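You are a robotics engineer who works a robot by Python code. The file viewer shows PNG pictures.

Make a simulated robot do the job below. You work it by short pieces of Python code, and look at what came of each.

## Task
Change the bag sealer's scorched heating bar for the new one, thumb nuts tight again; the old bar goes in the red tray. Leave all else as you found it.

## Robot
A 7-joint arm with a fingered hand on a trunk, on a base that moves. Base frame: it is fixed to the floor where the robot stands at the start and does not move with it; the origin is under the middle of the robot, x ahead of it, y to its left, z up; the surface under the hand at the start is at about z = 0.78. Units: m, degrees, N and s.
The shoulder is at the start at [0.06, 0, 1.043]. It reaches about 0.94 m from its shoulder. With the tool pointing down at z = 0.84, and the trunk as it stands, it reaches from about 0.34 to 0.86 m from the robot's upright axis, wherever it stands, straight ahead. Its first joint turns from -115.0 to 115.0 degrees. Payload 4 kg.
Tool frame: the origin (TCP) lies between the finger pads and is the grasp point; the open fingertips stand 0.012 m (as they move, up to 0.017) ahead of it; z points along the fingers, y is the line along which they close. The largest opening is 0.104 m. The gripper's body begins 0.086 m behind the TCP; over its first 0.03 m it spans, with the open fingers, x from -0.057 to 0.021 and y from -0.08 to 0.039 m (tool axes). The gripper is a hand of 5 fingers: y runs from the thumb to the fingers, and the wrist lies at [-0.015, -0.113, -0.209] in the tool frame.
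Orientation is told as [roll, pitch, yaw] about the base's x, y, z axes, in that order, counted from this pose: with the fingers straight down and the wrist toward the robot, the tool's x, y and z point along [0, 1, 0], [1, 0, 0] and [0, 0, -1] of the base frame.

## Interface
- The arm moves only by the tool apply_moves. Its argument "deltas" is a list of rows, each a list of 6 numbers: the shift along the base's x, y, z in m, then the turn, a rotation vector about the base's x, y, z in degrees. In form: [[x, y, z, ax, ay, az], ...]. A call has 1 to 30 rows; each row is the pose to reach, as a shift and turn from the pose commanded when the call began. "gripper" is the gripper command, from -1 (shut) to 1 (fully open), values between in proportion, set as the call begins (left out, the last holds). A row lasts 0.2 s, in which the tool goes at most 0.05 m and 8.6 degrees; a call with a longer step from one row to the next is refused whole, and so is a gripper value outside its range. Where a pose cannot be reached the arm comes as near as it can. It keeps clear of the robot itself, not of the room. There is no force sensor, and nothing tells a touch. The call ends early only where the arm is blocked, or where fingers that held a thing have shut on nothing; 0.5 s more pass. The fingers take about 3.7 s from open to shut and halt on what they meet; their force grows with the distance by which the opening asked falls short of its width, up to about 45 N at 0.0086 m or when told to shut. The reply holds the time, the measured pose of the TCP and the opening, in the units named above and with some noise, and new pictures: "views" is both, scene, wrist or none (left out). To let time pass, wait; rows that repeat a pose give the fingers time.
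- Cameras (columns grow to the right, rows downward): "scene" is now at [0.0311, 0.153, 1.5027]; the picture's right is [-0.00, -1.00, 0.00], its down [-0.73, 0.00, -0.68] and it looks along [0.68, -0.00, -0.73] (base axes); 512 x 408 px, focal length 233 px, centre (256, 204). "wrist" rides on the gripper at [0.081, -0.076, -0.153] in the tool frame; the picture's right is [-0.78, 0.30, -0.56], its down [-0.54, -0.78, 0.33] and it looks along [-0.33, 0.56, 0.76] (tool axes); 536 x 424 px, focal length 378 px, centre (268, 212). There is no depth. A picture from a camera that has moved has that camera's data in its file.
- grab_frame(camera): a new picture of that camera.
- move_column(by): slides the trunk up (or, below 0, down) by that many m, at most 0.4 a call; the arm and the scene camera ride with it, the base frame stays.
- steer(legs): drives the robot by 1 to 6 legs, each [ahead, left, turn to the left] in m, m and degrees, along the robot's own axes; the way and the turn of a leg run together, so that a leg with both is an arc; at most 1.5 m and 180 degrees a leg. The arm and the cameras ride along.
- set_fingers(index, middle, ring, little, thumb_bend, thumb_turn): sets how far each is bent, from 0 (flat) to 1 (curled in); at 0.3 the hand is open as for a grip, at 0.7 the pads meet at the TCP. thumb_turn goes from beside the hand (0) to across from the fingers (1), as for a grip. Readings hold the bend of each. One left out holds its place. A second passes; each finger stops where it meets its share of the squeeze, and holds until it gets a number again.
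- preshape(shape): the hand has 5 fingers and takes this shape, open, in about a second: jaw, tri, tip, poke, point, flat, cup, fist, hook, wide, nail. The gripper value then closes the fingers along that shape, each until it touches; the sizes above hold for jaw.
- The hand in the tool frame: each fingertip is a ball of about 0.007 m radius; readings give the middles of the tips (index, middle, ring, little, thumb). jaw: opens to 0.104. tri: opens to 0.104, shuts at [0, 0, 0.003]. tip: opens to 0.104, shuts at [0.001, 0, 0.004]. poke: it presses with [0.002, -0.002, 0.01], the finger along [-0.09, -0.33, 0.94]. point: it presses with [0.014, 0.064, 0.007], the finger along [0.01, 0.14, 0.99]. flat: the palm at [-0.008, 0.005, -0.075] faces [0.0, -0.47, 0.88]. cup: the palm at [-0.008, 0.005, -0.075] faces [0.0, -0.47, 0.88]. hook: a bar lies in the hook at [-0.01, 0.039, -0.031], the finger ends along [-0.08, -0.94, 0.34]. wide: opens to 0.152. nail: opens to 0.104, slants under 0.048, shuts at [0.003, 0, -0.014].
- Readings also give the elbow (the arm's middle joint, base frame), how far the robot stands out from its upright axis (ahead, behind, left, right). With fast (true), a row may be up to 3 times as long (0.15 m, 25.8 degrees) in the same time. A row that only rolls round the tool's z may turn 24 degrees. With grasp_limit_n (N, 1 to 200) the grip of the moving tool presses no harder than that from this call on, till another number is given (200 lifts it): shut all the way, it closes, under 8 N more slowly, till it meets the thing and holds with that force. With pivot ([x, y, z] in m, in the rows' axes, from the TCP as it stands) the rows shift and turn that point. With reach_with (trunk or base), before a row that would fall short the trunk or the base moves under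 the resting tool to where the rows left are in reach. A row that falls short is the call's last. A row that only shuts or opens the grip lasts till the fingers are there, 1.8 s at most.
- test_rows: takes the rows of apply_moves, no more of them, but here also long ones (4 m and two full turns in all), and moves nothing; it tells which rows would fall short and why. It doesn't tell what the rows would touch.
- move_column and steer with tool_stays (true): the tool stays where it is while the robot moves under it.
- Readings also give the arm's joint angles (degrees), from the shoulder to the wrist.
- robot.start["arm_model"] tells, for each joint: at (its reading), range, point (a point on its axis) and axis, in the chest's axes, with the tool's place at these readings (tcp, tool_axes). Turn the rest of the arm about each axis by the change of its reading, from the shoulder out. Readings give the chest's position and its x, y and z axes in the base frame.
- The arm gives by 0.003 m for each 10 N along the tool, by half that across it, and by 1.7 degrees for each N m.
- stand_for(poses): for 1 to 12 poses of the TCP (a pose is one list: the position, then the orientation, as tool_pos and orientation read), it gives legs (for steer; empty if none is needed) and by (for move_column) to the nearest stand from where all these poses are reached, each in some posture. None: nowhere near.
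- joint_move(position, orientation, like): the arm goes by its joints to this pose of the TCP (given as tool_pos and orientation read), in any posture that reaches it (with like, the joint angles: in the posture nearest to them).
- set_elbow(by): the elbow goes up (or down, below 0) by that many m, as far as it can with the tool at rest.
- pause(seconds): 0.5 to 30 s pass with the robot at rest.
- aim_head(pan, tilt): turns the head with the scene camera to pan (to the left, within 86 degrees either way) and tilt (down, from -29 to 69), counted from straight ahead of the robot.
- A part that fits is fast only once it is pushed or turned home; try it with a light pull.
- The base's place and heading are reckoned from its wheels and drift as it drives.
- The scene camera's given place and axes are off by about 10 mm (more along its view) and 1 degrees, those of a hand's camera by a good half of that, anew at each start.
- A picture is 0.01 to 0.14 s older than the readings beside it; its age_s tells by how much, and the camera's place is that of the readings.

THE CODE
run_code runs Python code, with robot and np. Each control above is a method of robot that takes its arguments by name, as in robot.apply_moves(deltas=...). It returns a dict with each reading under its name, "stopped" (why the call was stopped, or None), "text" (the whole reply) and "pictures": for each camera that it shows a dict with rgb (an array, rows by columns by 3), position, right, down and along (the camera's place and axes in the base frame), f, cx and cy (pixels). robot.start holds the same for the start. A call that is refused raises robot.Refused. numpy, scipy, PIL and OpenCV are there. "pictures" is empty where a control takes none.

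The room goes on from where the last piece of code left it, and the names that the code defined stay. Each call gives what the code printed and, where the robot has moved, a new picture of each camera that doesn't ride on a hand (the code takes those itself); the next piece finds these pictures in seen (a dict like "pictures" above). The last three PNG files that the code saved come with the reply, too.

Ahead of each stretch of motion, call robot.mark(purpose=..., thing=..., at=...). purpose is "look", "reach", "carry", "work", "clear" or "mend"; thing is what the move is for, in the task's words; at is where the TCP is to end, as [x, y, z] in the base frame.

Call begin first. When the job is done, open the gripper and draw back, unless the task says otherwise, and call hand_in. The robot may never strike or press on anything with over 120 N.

Request:
begin()

```text
The code runs in /workdir/runs/start0.
time: 0.0
tool_pos: [0.4683, -0.1035, 1.0472]
orientation: [0.0, 0.0, 0.0]
opening: 0.1039
shape: jaw
bend: [0.3, 0.3, 0.3, 0.3, 0.3, 0.97]
fingertips: [[0.0063, 0.0581, 0.0027], [-0.0109, 0.0586, 0.0047], [-0.0279, 0.0589, 0.0001], [-0.0426, 0.0571, -0.0188], [0.0002, -0.0593, 0.0018]]
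joint angles: [110.9, 12.9, 97.8, 113.8, -4.9, 32.2, -13.8]
elbow: [0.0318, -0.0717, 1.3846]
trunk travel left (down, up): [-0.623, 0.367]
robot x, y, heading: [0.0015, 0.0023, -0.1]
stands out: [0.545, 0.276, 0.276, 0.276]
chest position: [0.0011, 0.0001, 1.0433]
chest axes: [[1.0, 0.0, -0.0006], [0.0, 1.0, -0.0002], [0.0006, 0.0002, 1.0]]
head pan, tilt: [0.0, 46.9]
at 0 s; pictures: scene
```

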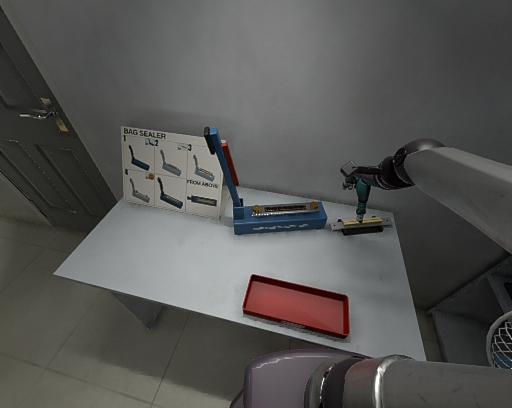

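```python
from PIL import Image
import json
print(robot.start.keys())
print(robot.start['arm_model'])
r=robot.grab_frame(camera='scene'); p=r['pictures']['scene']
print({k:v for k,v in p.items() if k!='rgb'})
def sv(p,name,box=None,s=3):
    im=Image.fromarray(p['rgb'] if isinstance(p,dict) else p)
    if box: im=im.crop(box)
    im=im.resize((int(im.width*s),int(im.height*s)),Image.LANCZOS); im.save(name)
sv(p,'a.png',(110,115,240,230),8)
sv(p,'b.png',(200,150,420,260),6)
r=robot.grab_frame(camera='wrist'); w=r['pictures']['wrist']
print({k:v for k,v in w.items() if k!='rgb'})
sv(w,'c.png',None,2)
```

```text
dict_keys(['stopped', 'text', 'time', 'tool_pos', 'orientation', 'opening', 'shape', 'bend', 'fingertips', 'joint angles', 'elbow', 'trunk travel left (down, up)', 'robot x, y, heading', 'stands out', 'chest position', 'chest axes', 'head pan, tilt', 'pictures', 'arm_model'])
{'at': [110.93, 12.93, 97.78, 113.76, -4.94, 32.16, -13.79], 'range': [[-112.0, 112.0], [-18.0, 155.0], [-147.0, 147.0], [2.0, 152.0], [-164.0, 164.0], [-115.0, 115.0], [-172.0, 172.0]], 'point': [[0.0594, -0.0002, -0.0998], [0.0593, -0.0002, 0.0002], [0.0509, -0.0221, 0.1025], [0.0311, -0.0734, 0.3412], [0.1345, -0.0876, 0.3004], [0.354, -0.1178, 0.2137], [0.3962, -0.1178, 0.1578]], 'axis': [[0.0006, 0.0002, -1.0], [0.934, -0.3573, 0.0005], [-0.0806, -0.2092, 0.9746], [0.2184, 0.9503, 0.222], [0.9226, -0.1269, -0.3644], [0.1903, 0.9712, 0.1434], [0.6023, -0.0001, -0.7983]], 'slides': [False, False, False, False, False, False, False], 'tcp': [0.4676, -0.1029, 0.0046], 'tool_axes': [[-0.0001, 1.0, -0.0002], [1.0, 0.0001, 0.0006], [0.0006, -0.0002, -1.0]]}
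{'position': array([0.0311, 0.153 , 1.5027]), 'right': array([-3.e-04, -1.e+00,  2.e-04]), 'down': array([-7.302e-01,  1.000e-04, -6.832e-01]), 'along': array([ 6.832e-01, -3.000e-04, -7.302e-01]), 'f': 232.6, 'cx': 256.0, 'cy': 204.0, 'age_s': 0.079}
{'position': array([ 0.3935, -0.0209,  1.1997]), 'right': array([ 0.2975, -0.7752,  0.5573]), 'down': array([-0.7764, -0.5362, -0.3313]), 'along': array([ 0.5556, -0.3341, -0.7613]), 'f': 377.7, 'cx': 268.0, 'cy': 212.0, 'age_s': 0.076}
at 0 s; pictures: a.png, b.png, c.png
```

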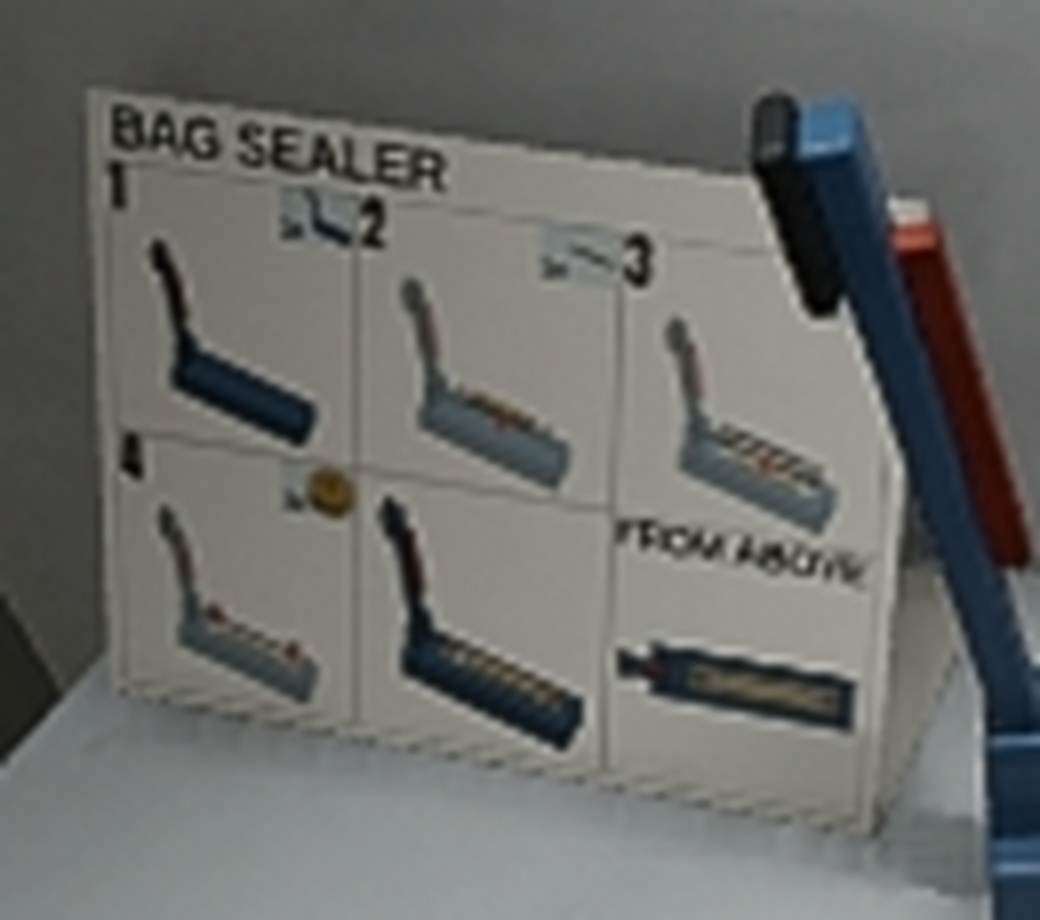

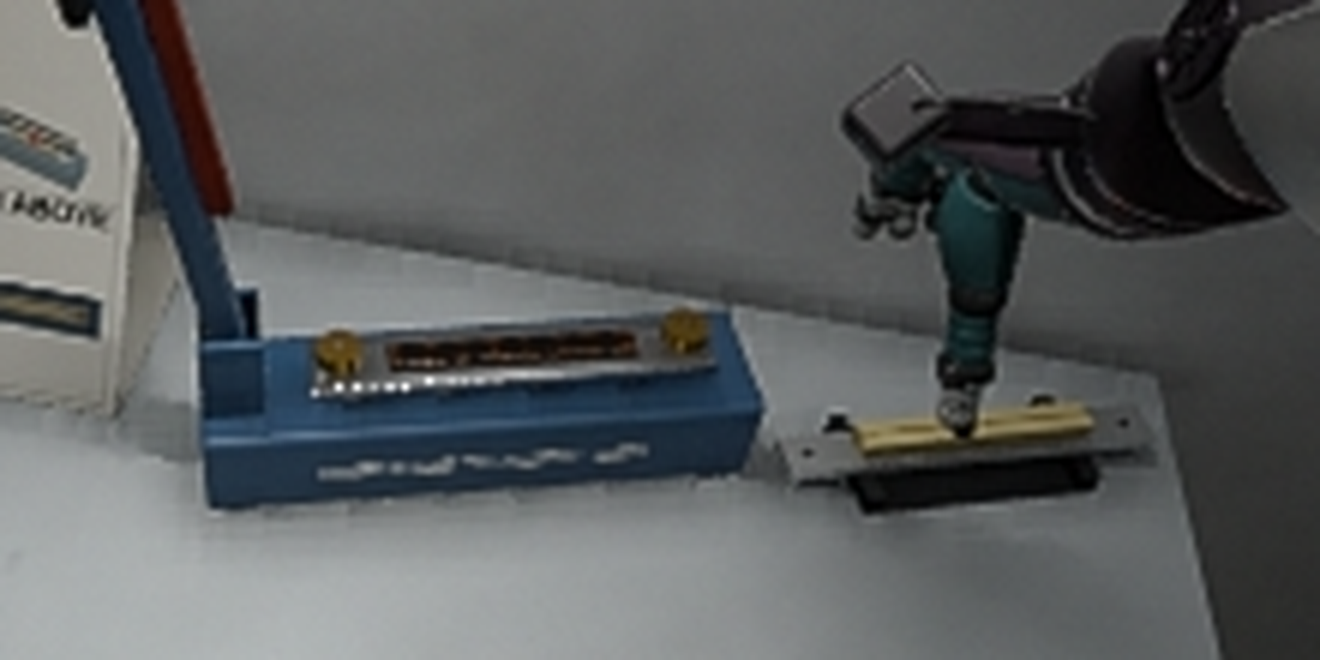

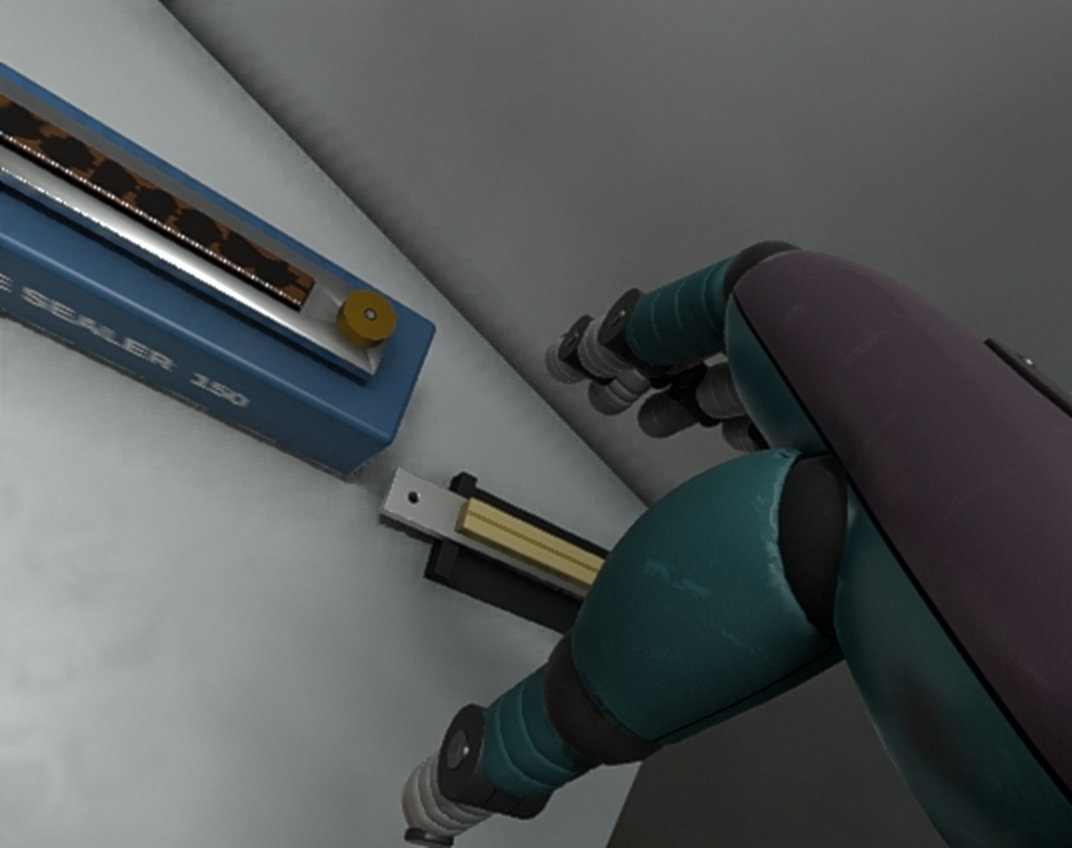

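```python
def avg(cam,n=8):
    ps=[robot.grab_frame(camera=cam)['pictures'][cam] for _ in range(n)]
    p=dict(ps[-1]); p['rgb']=np.clip(np.mean([q['rgb'].astype(float) for q in ps],0)+.5,0,255).astype(np.uint8)
    for k in ['position','right','down','along']: p[k]=np.mean([q[k] for q in ps],0)
    return p
def ray(p,u,v):
    d=p['along']+p['right']*(u-p['cx'])/p['f']+p['down']*(v-p['cy'])/p['f']
    return p['position'],d/np.linalg.norm(d)
def onz(p,u,v,z):
    o,d=ray(p,u,v); return o+d*(z-o[2])/d[2]
def proj(p,X):
    d=np.asarray(X)-p['position']; z=d@p['along']
    return np.array([p['cx']+p['f']*(d@p['right'])/z,p['cy']+p['f']*(d@p['down'])/z]).T
def tri(obs):
    A=np.zeros((3,3));b=np.zeros(3)
    for p,u,v in obs:
        o,d=ray(p,u,v);M=np.eye(3)-np.outer(d,d);A+=M;b+=M@o
    X=np.linalg.solve(A,b)
    return X,[np.round(proj(p,X)-[u,v],1) for p,u,v in obs]
np.set_printoptions(precision=4,suppress=True)
S0=avg('scene',16);W0=avg('wrist',16)
sv(S0,'a.png',(220,185,340,245),10)
sv(W0,'b.png',(130,110,330,320),6)
sv(S0,'c.png',None,2.5)
print(tri([(S0,200+685/6,150+324/6),(W0,370/2,314/2)]))
print(tri([(S0,200+808/6,150+453/6),(W0,413/2,497/2)]))
print(tri([(S0,200+745/6,150+472/6),(W0,346/2,476/2)]))
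print(tri([(S0,200+762/6,150+405/6),(W0,390/2,441/2)]))
```

```text
(array([ 0.6154, -0.0563,  0.8847]), [array([-1. , -1.2]), array([0.3, 5.7])])
(array([ 0.5992, -0.152 ,  0.7738]), [array([-1.7, -0.5]), array([3.1, 4. ])])
(array([ 0.5883, -0.1089,  0.7698]), [array([-1.7, -0.8]), array([2.8, 5.2])])
(array([ 0.5902, -0.1073,  0.8351]), [array([-1.4, -0.7]), array([2.4, 4.6])])
at 0 s; pictures: a.png, b.png, c.png
```

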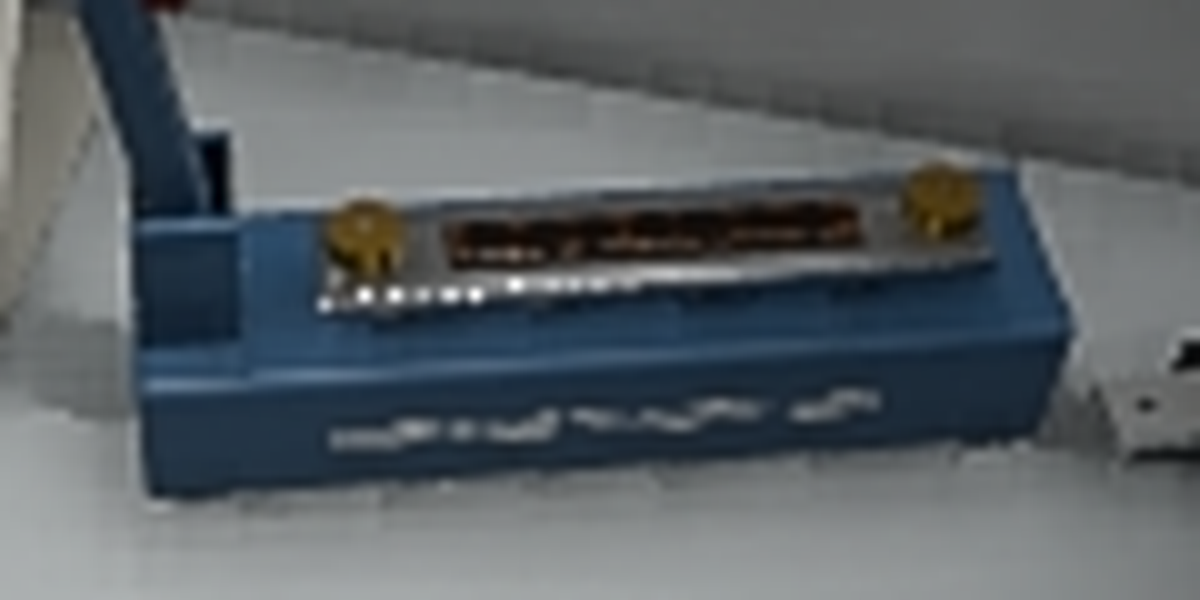

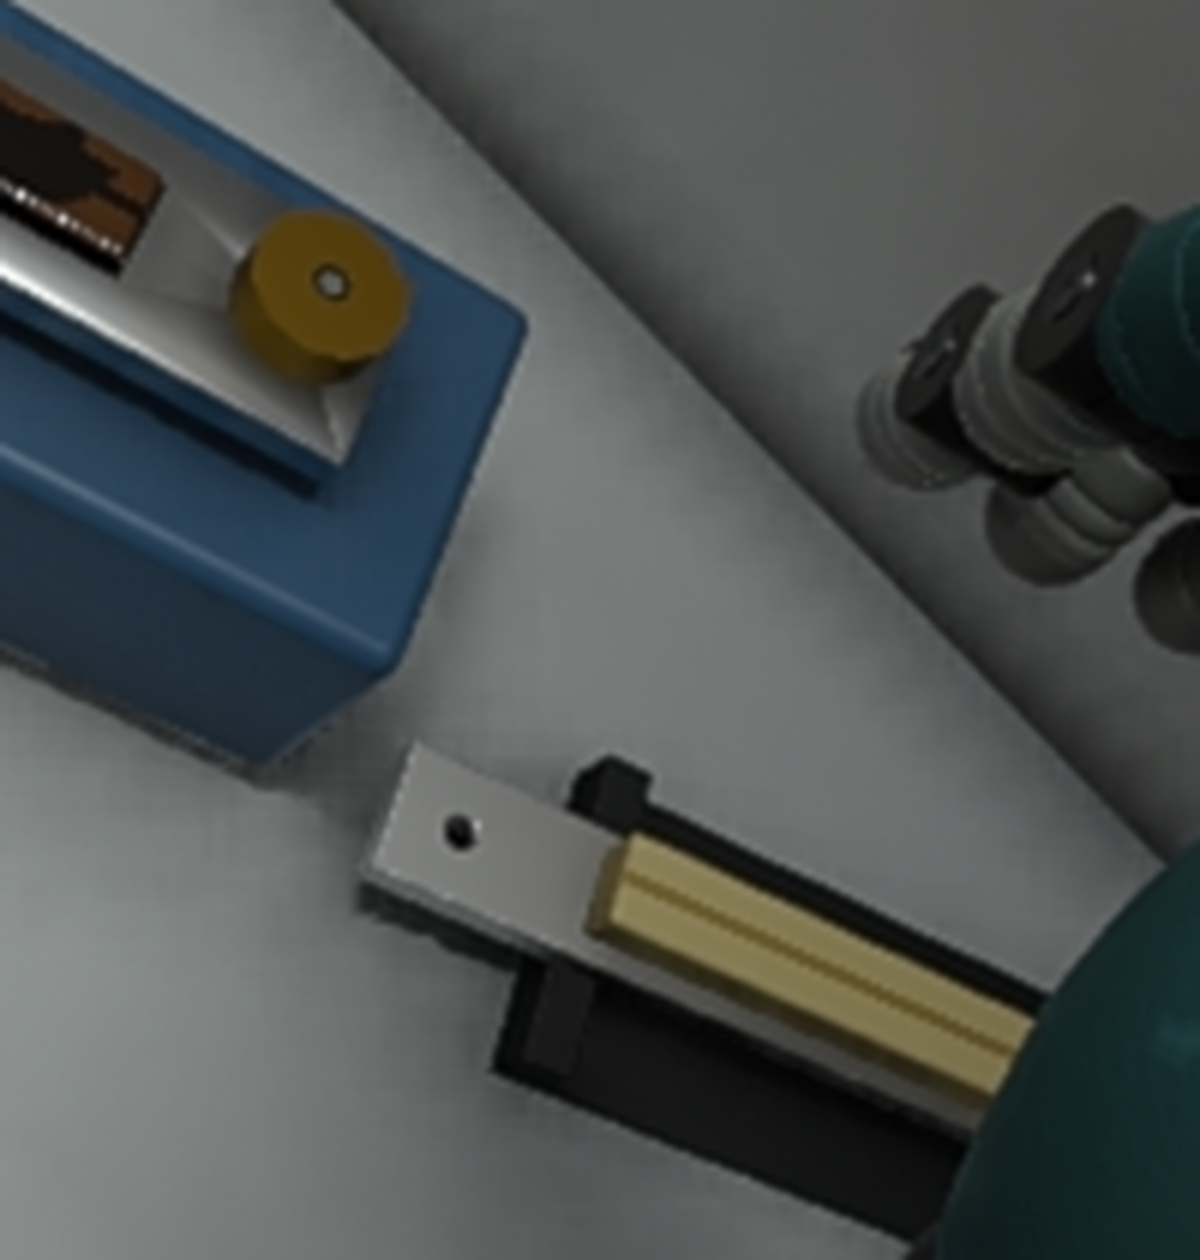

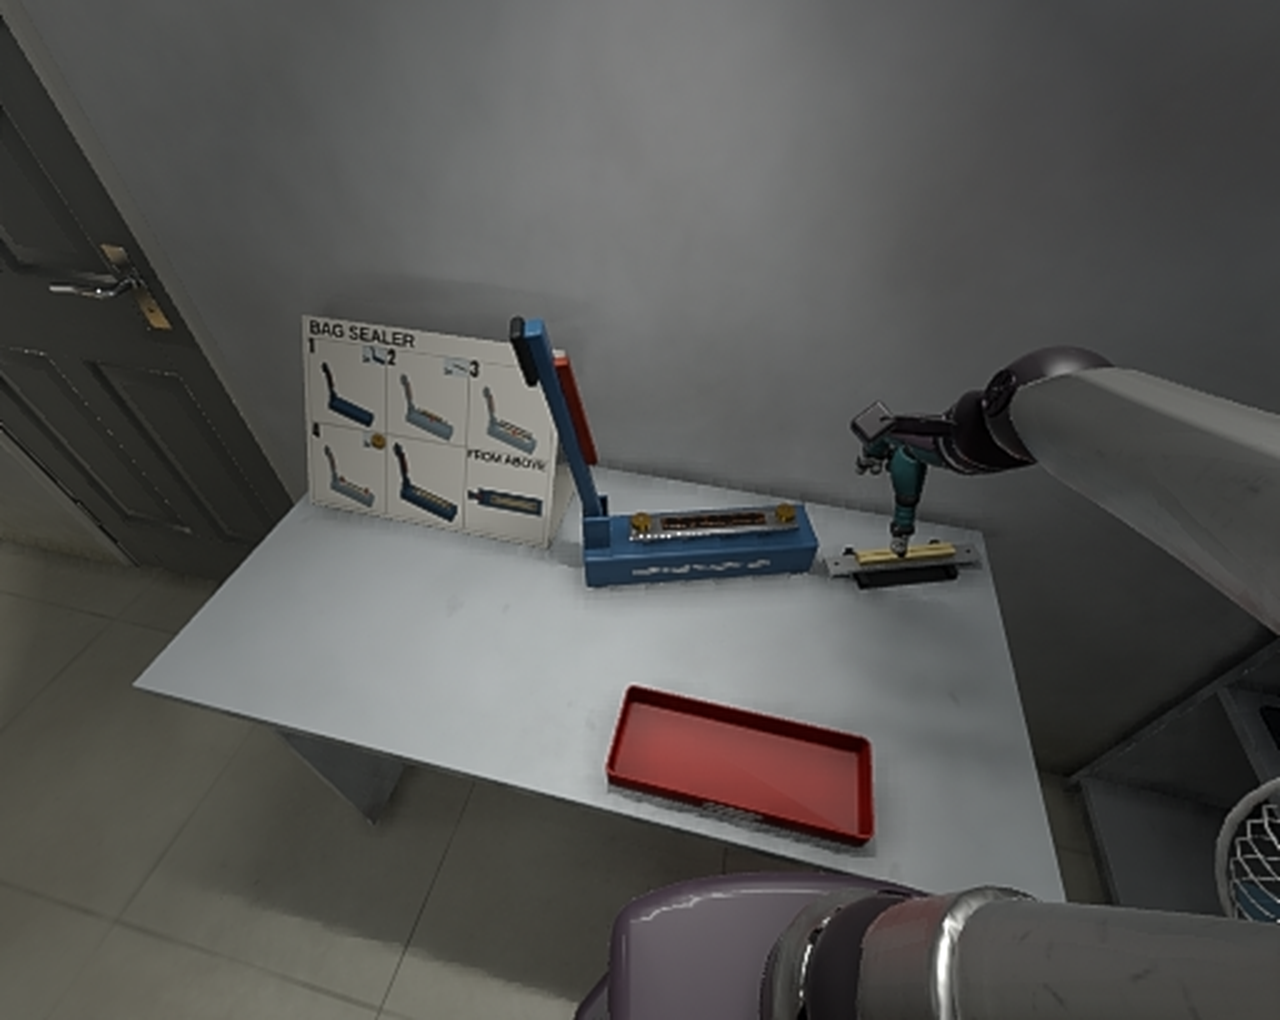

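```python
from scipy.spatial.transform import Rotation as Rot, Slerp
R0=np.array([[0,1,0],[1,0,0],[0,0,-1.]]).T
def Rof(o): return Rot.from_euler('xyz',o,degrees=True).as_matrix()@R0
cmd={'p':np.array([0.4683,-0.1033,1.0472]),'o':np.array([0.,0,0])}
def row(p,o):
    return list(np.asarray(p)-cmd['p'])+list(Rot.from_matrix(Rof(o)@Rof(cmd['o']).T).as_rotvec(degrees=True))
for nm,(u,v,z) in dict(nutL=(256.5,207.5,.875),nutR=(314,203.8,.875),hingeTopFR=(244,207.2,.885),hingeBotFR=(244,219.3,.835),fl=(234.3,223.5,.835),fr=(327,217.7,.835),br=(321.7,202,.835),
    t1=(251.5,275,.80),t2=(348,294.5,.80),t3=(349,336,.80),t4=(243,310,.80),tabBR=(393,213,.775),tabB=(240,186,.775),tabFL=(54,274,.775),tabF=(360,354,.775),h1=(334.7,225.5,.79),h2=(387,220.3,.79)).items():
    print(nm,onz(S0,u,v,z))
for nm,(u,v) in dict(top=(214,129),padtop=(227,143),padbot=(238.5,185),armbot=(237.5,206),blk=(207,128)).items():
    o,d=ray(S0,u,v); print(nm,o+d*(0.60-o[0])/d[0])
for P in ([0.62,-0.06,0.875],[0.607,0.15,0.875]):
  for ys in ([0,-30,-60,-80,-100,-120,-140],[0,30,60,90,110,130,150,170]):
    r=robot.test_rows(deltas=[row(P,[0,0,y]) for y in ys]); print(P,ys,r['text'])
```

```text
nutL [0.6009 0.1509 0.875 ]
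nutR [ 0.6194 -0.0618  0.875 ]
hingeTopFR [0.5933 0.1958 0.885 ]
hingeBotFR [0.5782 0.1972 0.835 ]
fl [0.5585 0.2319 0.835 ]
fr [ 0.5859 -0.1118  0.835 ]
br [ 0.6666 -0.1077  0.835 ]
t1 [0.3757 0.1673 0.8   ]
t2 [ 0.3126 -0.1263  0.8   ]
t3 [ 0.2    -0.0985  0.8   ]
t4 [0.2675 0.1905 0.8   ]
tabBR [ 0.6609 -0.4138  0.775 ]
tabB [0.8258 0.2266 0.775 ]
tabFL [0.3916 0.828  0.775 ]
tabF [ 0.163  -0.1251  0.775 ]
h1 [ 0.5842 -0.1512  0.79  ]
h2 [ 0.61   -0.3632  0.79  ]
top [0.6    0.2646 1.1869]
padtop [0.6    0.2339 1.1443]
padbot [0.6    0.2104 0.9862]
armbot [0.6    0.2196 0.8841]
blk [0.6    0.2828 1.1898]
[0.62, -0.06, 0.875] [0, -30, -60, -80, -100, -120, -140] every row is in reach
fingertips at the last pose, as now bent (base frame): [[0.579, -0.101, 0.872], [0.568, -0.089, 0.871], [0.557, -0.076, 0.875], [0.549, -0.063, 0.894], [0.665, -0.021, 0.873]]
[0.62, -0.06, 0.875] [0, 30, 60, 90, 110, 130, 150, 170] every row is in reach
fingertips at the last pose, as now bent (base frame): [[0.562, -0.055, 0.872], [0.564, -0.038, 0.871], [0.567, -0.022, 0.875], [0.571, -0.007, 0.894], [0.678, -0.07, 0.873]]
[0.607, 0.15, 0.875] [0, -30, -60, -80, -100, -120, -140] every row is in reach
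fingertips at the last pose, as now bent (base frame): [[0.566, 0.109, 0.872], [0.555, 0.121, 0.871], [0.544, 0.134, 0.875], [0.536, 0.147, 0.894], [0.652, 0.189, 0.873]]
[0.607, 0.15, 0.875] [0, 30, 60, 90, 110, 130, 150, 170] every row is in reach
fingertips at the last pose, as now bent (base frame): [[0.549, 0.155, 0.872], [0.551, 0.172, 0.871], [0.554, 0.188, 0.875], [0.558, 0.203, 0.894], [0.665, 0.14, 0.873]]
at 0 s; pictures: scene
```

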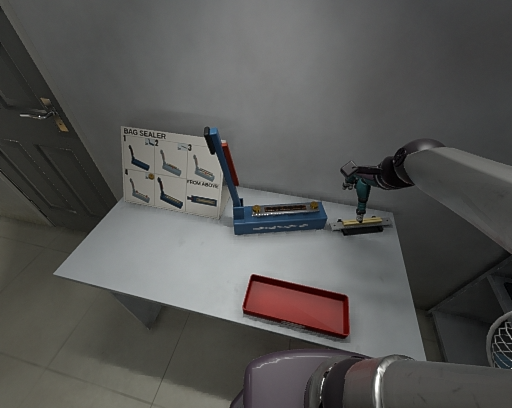

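```python
last={}
def plan(wps,step=0.04,ang=8.0,roll=20.0):
    rows=[];p=cmd['p'].copy();o=cmd['o'].copy()
    for wp in wps:
        q=np.array(wp[0],float);u=np.array(wp[1],float) if np.ndim(wp[1]) else np.array([0,0,wp[1]],float)
        st=wp[2] if len(wp)>2 else step
        d=np.linalg.norm(q-p);a=np.linalg.norm(u-o)
        pure=d<1e-9 and np.allclose(u[:2],0) and np.allclose(o[:2],0)
        n=max(1,int(np.ceil(d/st-1e-6)),int(np.ceil(a/(roll if pure else ang)-1e-6)))
        for i in range(1,n+1): rows.append((p+(q-p)*i/n,o+(u-o)*i/n))
        p,o=q,u
    return rows
def show(r,full=False):
    print('t',r['time'],'pos',r['tool_pos'],'ori',r['orientation'],'open',r['opening'],'STOP' if r['stopped'] else '',r['stopped'] or '')
    if full: print('  bend',r['bend'],'tips',r['fingertips'],'\n  joints',r['joint angles'],'elbow',r['elbow'],'chest',r['chest position'])
def runrows(rows,full=False,**kw):
    global last
    for i in range(0,len(rows),30):
        ch=rows[i:i+30]
        r=robot.apply_moves(deltas=[row(p,o) for p,o in ch],**kw); last=r
        if r['stopped']:
            print(r['text']); cmd['p']=np.array(r['tool_pos']);cmd['o']=np.array(r['orientation']); raise RuntimeError('stopped')
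        cmd['p']=np.array(ch[-1][0],float);cmd['o']=np.array(ch[-1][1],float)
    show(r,full); return r
def go(wps,step=0.04,ang=8.0,roll=20.0,full=False,**kw): return runrows(plan(wps,step,ang,roll),full,**kw)
def g(opening): return float(np.clip(2*opening/0.104-1,-1,1))
def wshot(n=8):
    rs=[robot.grab_frame(camera='wrist') for _ in range(n)];ps=[r['pictures']['wrist'] for r in rs]
    p=dict(ps[-1]); p['rgb']=np.clip(np.mean([q['rgb'].astype(float) for q in ps],0)+.5,0,255).astype(np.uint8)
    for k in ['position','right','down','along']: p[k]=np.mean([q[k] for q in ps],0)
    if 'tool_pos' in rs[0]:
        p['tp']=np.mean([r['tool_pos'] for r in rs],0);p['to']=np.mean([r['orientation'] for r in rs],0);p['tips']=np.mean([r['fingertips'] for r in rs],0)
    return p
W0=wshot(12); print({k:v for k,v in W0.items() if k!='rgb'})
robot.mark(purpose='reach',thing='right thumb nut',at=[0.617,-0.06,0.875])
r=robot.preshape(shape='tri');show(r,True)
go([([0.575,-0.07,0.975],-40)],gripper=g(0.05),full=True)
W1=wshot(); sv(W1,'a.png',None,2)
```

```text
{'position': array([ 0.3935, -0.0209,  1.1997]), 'right': array([ 0.2975, -0.7752,  0.5573]), 'down': array([-0.7764, -0.5362, -0.3313]), 'along': array([ 0.5556, -0.3341, -0.7613]), 'f': 377.7, 'cx': 268.0, 'cy': 212.0, 'age_s': 0.076}
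t 0.9 pos [0.4679, -0.1033, 1.0469] ori [0.0, 0.1, 0.0] open 0.102  
  bend [0.31, 0.3, 0.92, 0.92, 0.3, 0.97] tips [[0.0083, 0.0582, 0.0028], [-0.01, 0.0592, 0.0042], [-0.0257, -0.008, -0.0505], [-0.0362, -0.0091, -0.0548], [0.0002, -0.0593, 0.0018]] 
  joints [111.1, 12.9, 97.9, 113.8, -5.0, 32.1, -13.8] elbow [0.0318, -0.0717, 1.3846] chest [0.001, 0.0001, 1.0433]
t 3.4 pos [0.5731, -0.0669, 0.9747] ori [0.0, 0.0, -39.8] open 0.0494  
  bend [0.51, 0.51, 0.95, 0.96, 0.51, 1.0] tips [[0.0086, 0.0318, 0.0038], [-0.0081, 0.0327, 0.0039], [-0.0242, -0.0067, -0.0551], [-0.0363, -0.0079, -0.0614], [0.0002, -0.0324, 0.0031]] 
  joints [32.1, 24.3, 39.0, 102.3, -61.2, 44.2, 81.2] elbow [0.1836, -0.0781, 1.364] chest [0.0012, 0.0003, 1.0433]
at 3 s; pictures: scene, a.png
```

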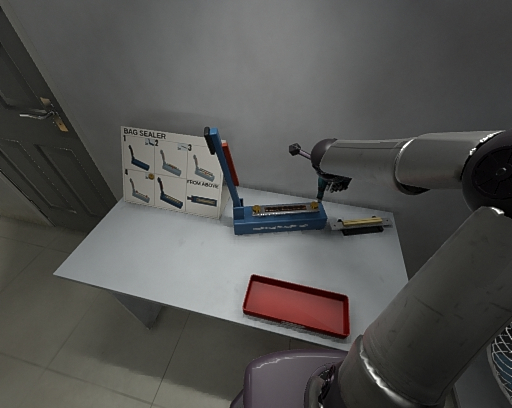

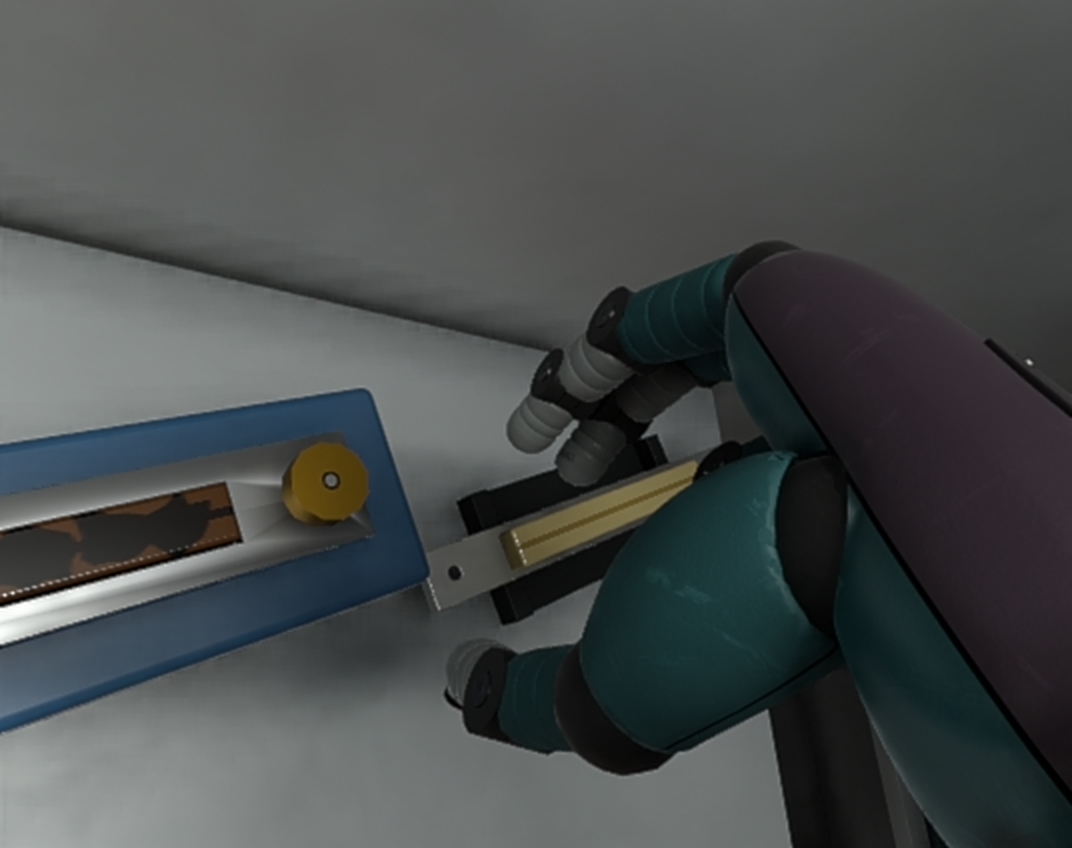

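```python
r=robot.grab_frame(camera='wrist');print(r.keys(),r['text'])
def camR(p): 
    M=np.array([p['right'],p['down'],p['along']]).T; U,_,V=np.linalg.svd(M); return U@V
Rtc=R0.T@camR(W0); ptc=R0.T@(W0['position']-np.array([0.4681,-0.1033,1.0471]));print(Rtc.T,ptc)
def toolpose(p):
    R=camR(p)@Rtc.T; return p['position']-R@ptc,R
def ori(R): return Rot.from_matrix(R@R0.T).as_euler('xyz',degrees=True)
W1b=wshot()
for w in (W0,W1,W1b): t,R=toolpose(w);print(t,ori(R))
S1=avg('scene',12)
sv(W1b,'a.png',(100,180,340,330),5)
sv(S1,'b.png',(300,195,400,245),10)
print(tri([(W0,130+331/6,110+283/6),(W1b,331/2,480/2)]))
print(tri([(W0,130+461/6,110+832/6),(W1b,455/2,573/2)]))
```

```text
dict_keys(['stopped', 'text', 'taken', 'pictures']) taken
[[-0.7752  0.2975 -0.5573]
 [-0.5362 -0.7764  0.3313]
 [-0.3341  0.5556  0.7613]] [ 0.0824 -0.0746 -0.1526]
[ 0.4681 -0.1033  1.0471] [0. 0. 0.]
[ 0.5716 -0.0662  0.9744] [ -0.0641  -0.029  -39.841 ]
[ 0.5716 -0.0662  0.9744] [ -0.0641  -0.029  -39.841 ]
(array([ 0.6216, -0.0548,  0.8857]), [array([ 1.8, -0.2]), array([-2. ,  1.8])])
(array([ 0.5864, -0.138 ,  0.8076]), [array([ 1.4, -0.2]), array([-1.3,  1.3])])
at 3 s; pictures: a.png, b.png
```

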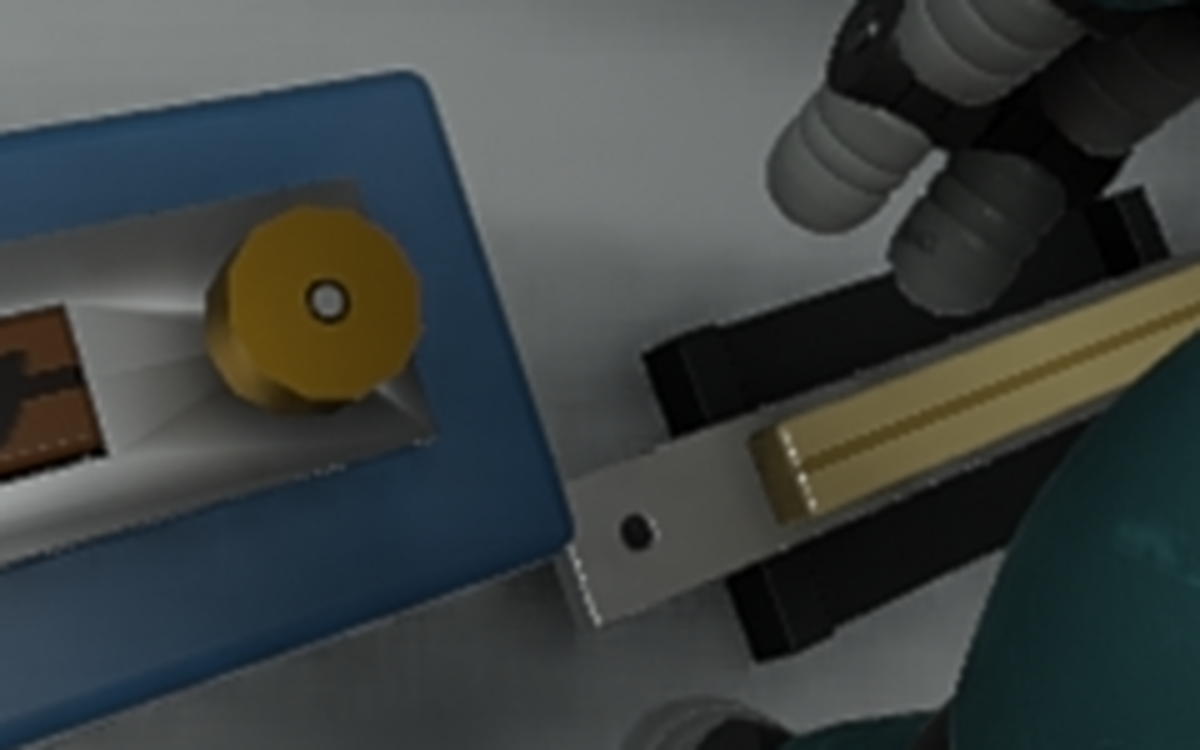

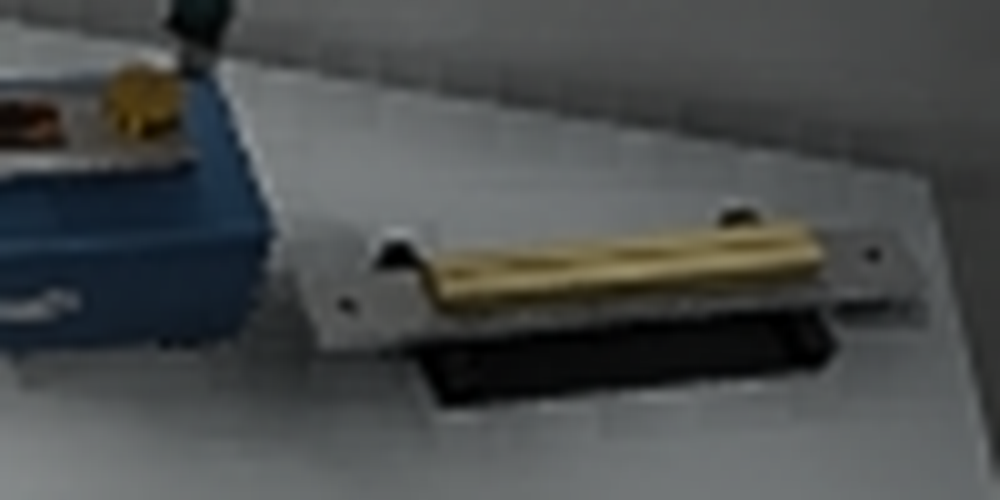

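```python
def shot():
    w=wshot(); w['tp']=np.array(last['tool_pos']);w['to']=np.array(last['orientation']);w['tips']=np.array(last['fingertips']);w['cp']=cmd['p'].copy();w['co']=cmd['o'].copy(); w['base']=last['robot x, y, heading']
    R=camR(w)@Rtc.T
    print('ptc',R.T@(w['position']-w['tp']),'ori',ori(R),'base',w['base'])
    return w
W1=shot()
W0['tp']=np.array(robot.start['tool_pos']);W0['to']=np.zeros(3);W0['tips']=np.array(robot.start['fingertips'])
go([([0.619,-0.056,0.93],-85)],full=True)
W2=shot(); sv(W2,'a.png',None,2)
```

```text
ptc [ 0.082  -0.0761 -0.1523] ori [ -0.0641  -0.029  -39.841 ] base [0.0015, 0.0023, -0.1]
t 5.1 pos [0.6192, -0.0562, 0.9298] ori [-0.2, 0.2, -85.0] open 0.0494  
  bend [0.51, 0.51, 0.95, 0.96, 0.51, 1.0] tips [[0.0086, 0.0318, 0.0038], [-0.0081, 0.0327, 0.0039], [-0.0242, -0.0067, -0.0551], [-0.0363, -0.0079, -0.0614], [0.0002, -0.0324, 0.0031]] 
  joints [12.0, 43.7, 28.6, 78.1, -58.1, 77.3, 117.1] elbow [0.2967, -0.0509, 1.2956] chest [0.002, 0.0007, 1.0433]
ptc [ 0.0804 -0.0769 -0.1524] ori [ -0.1043   0.1203 -85.0459] base [0.0015, 0.0023, -0.1]
at 5 s; pictures: scene, a.png
```

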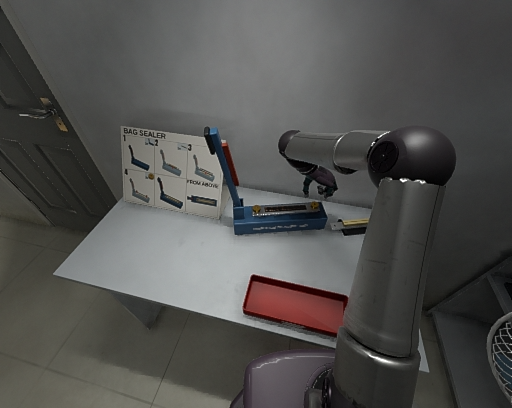

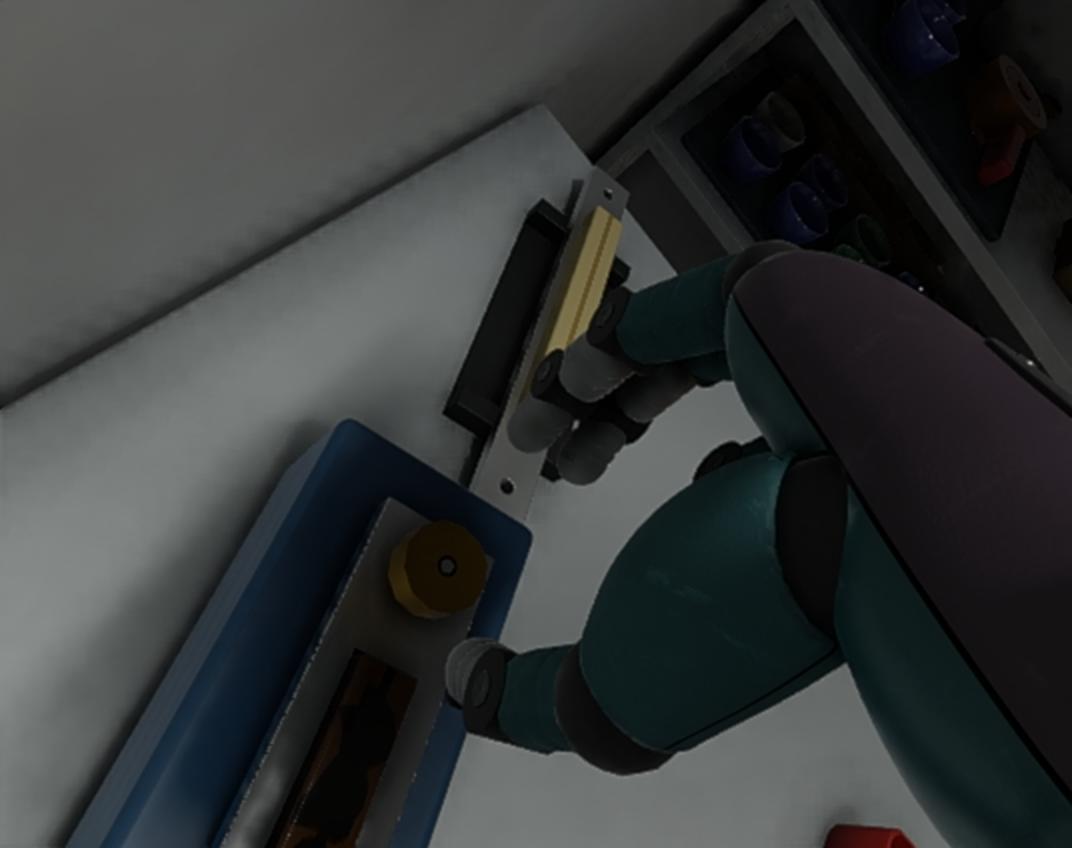

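```python
from PIL import ImageDraw
import cv2
def zoom(p,name,box,s=6,gam=0.6,pts=None,lines=None):
    a=(255*(p['rgb']/255.)**gam).astype(np.uint8)
    im=Image.fromarray(a).crop(box); im=im.resize((int(im.width*s),int(im.height*s)),Image.BICUBIC)
    d=ImageDraw.Draw(im)
    st=10 if s>=4 else 50
    for u in range(-(-box[0]//st)*st,box[2],st): d.line([((u-box[0])*s,0),((u-box[0])*s,6)],fill='yellow'); d.text(((u-box[0])*s+2,6),str(u),fill='yellow')
    for v in range(-(-box[1]//st)*st,box[3],st): d.line([(0,(v-box[1])*s),(6,(v-box[1])*s)],fill='yellow'); d.text((8,(v-box[1])*s-4),str(v),fill='yellow')
    for q in (pts if pts is not None else []):
        x,y=(q[0]-box[0])*s,(q[1]-box[1])*s; d.ellipse([x-2,y-2,x+2,y+2],fill='red')
    for L in (lines or []):
        d.line([((q[0]-box[0])*s,(q[1]-box[1])*s) for q in L],fill=(0,255,0))
    if name: im.save(name)
    return im
zoom(W0,'a.png',(140,125,330,305),6)
zoom(W1,'b.png',(100,180,340,370),5)
zoom(W2,'c.png',(160,180,320,360),6)
```

```text
at 5 s; pictures: a.png, b.png, c.png
```

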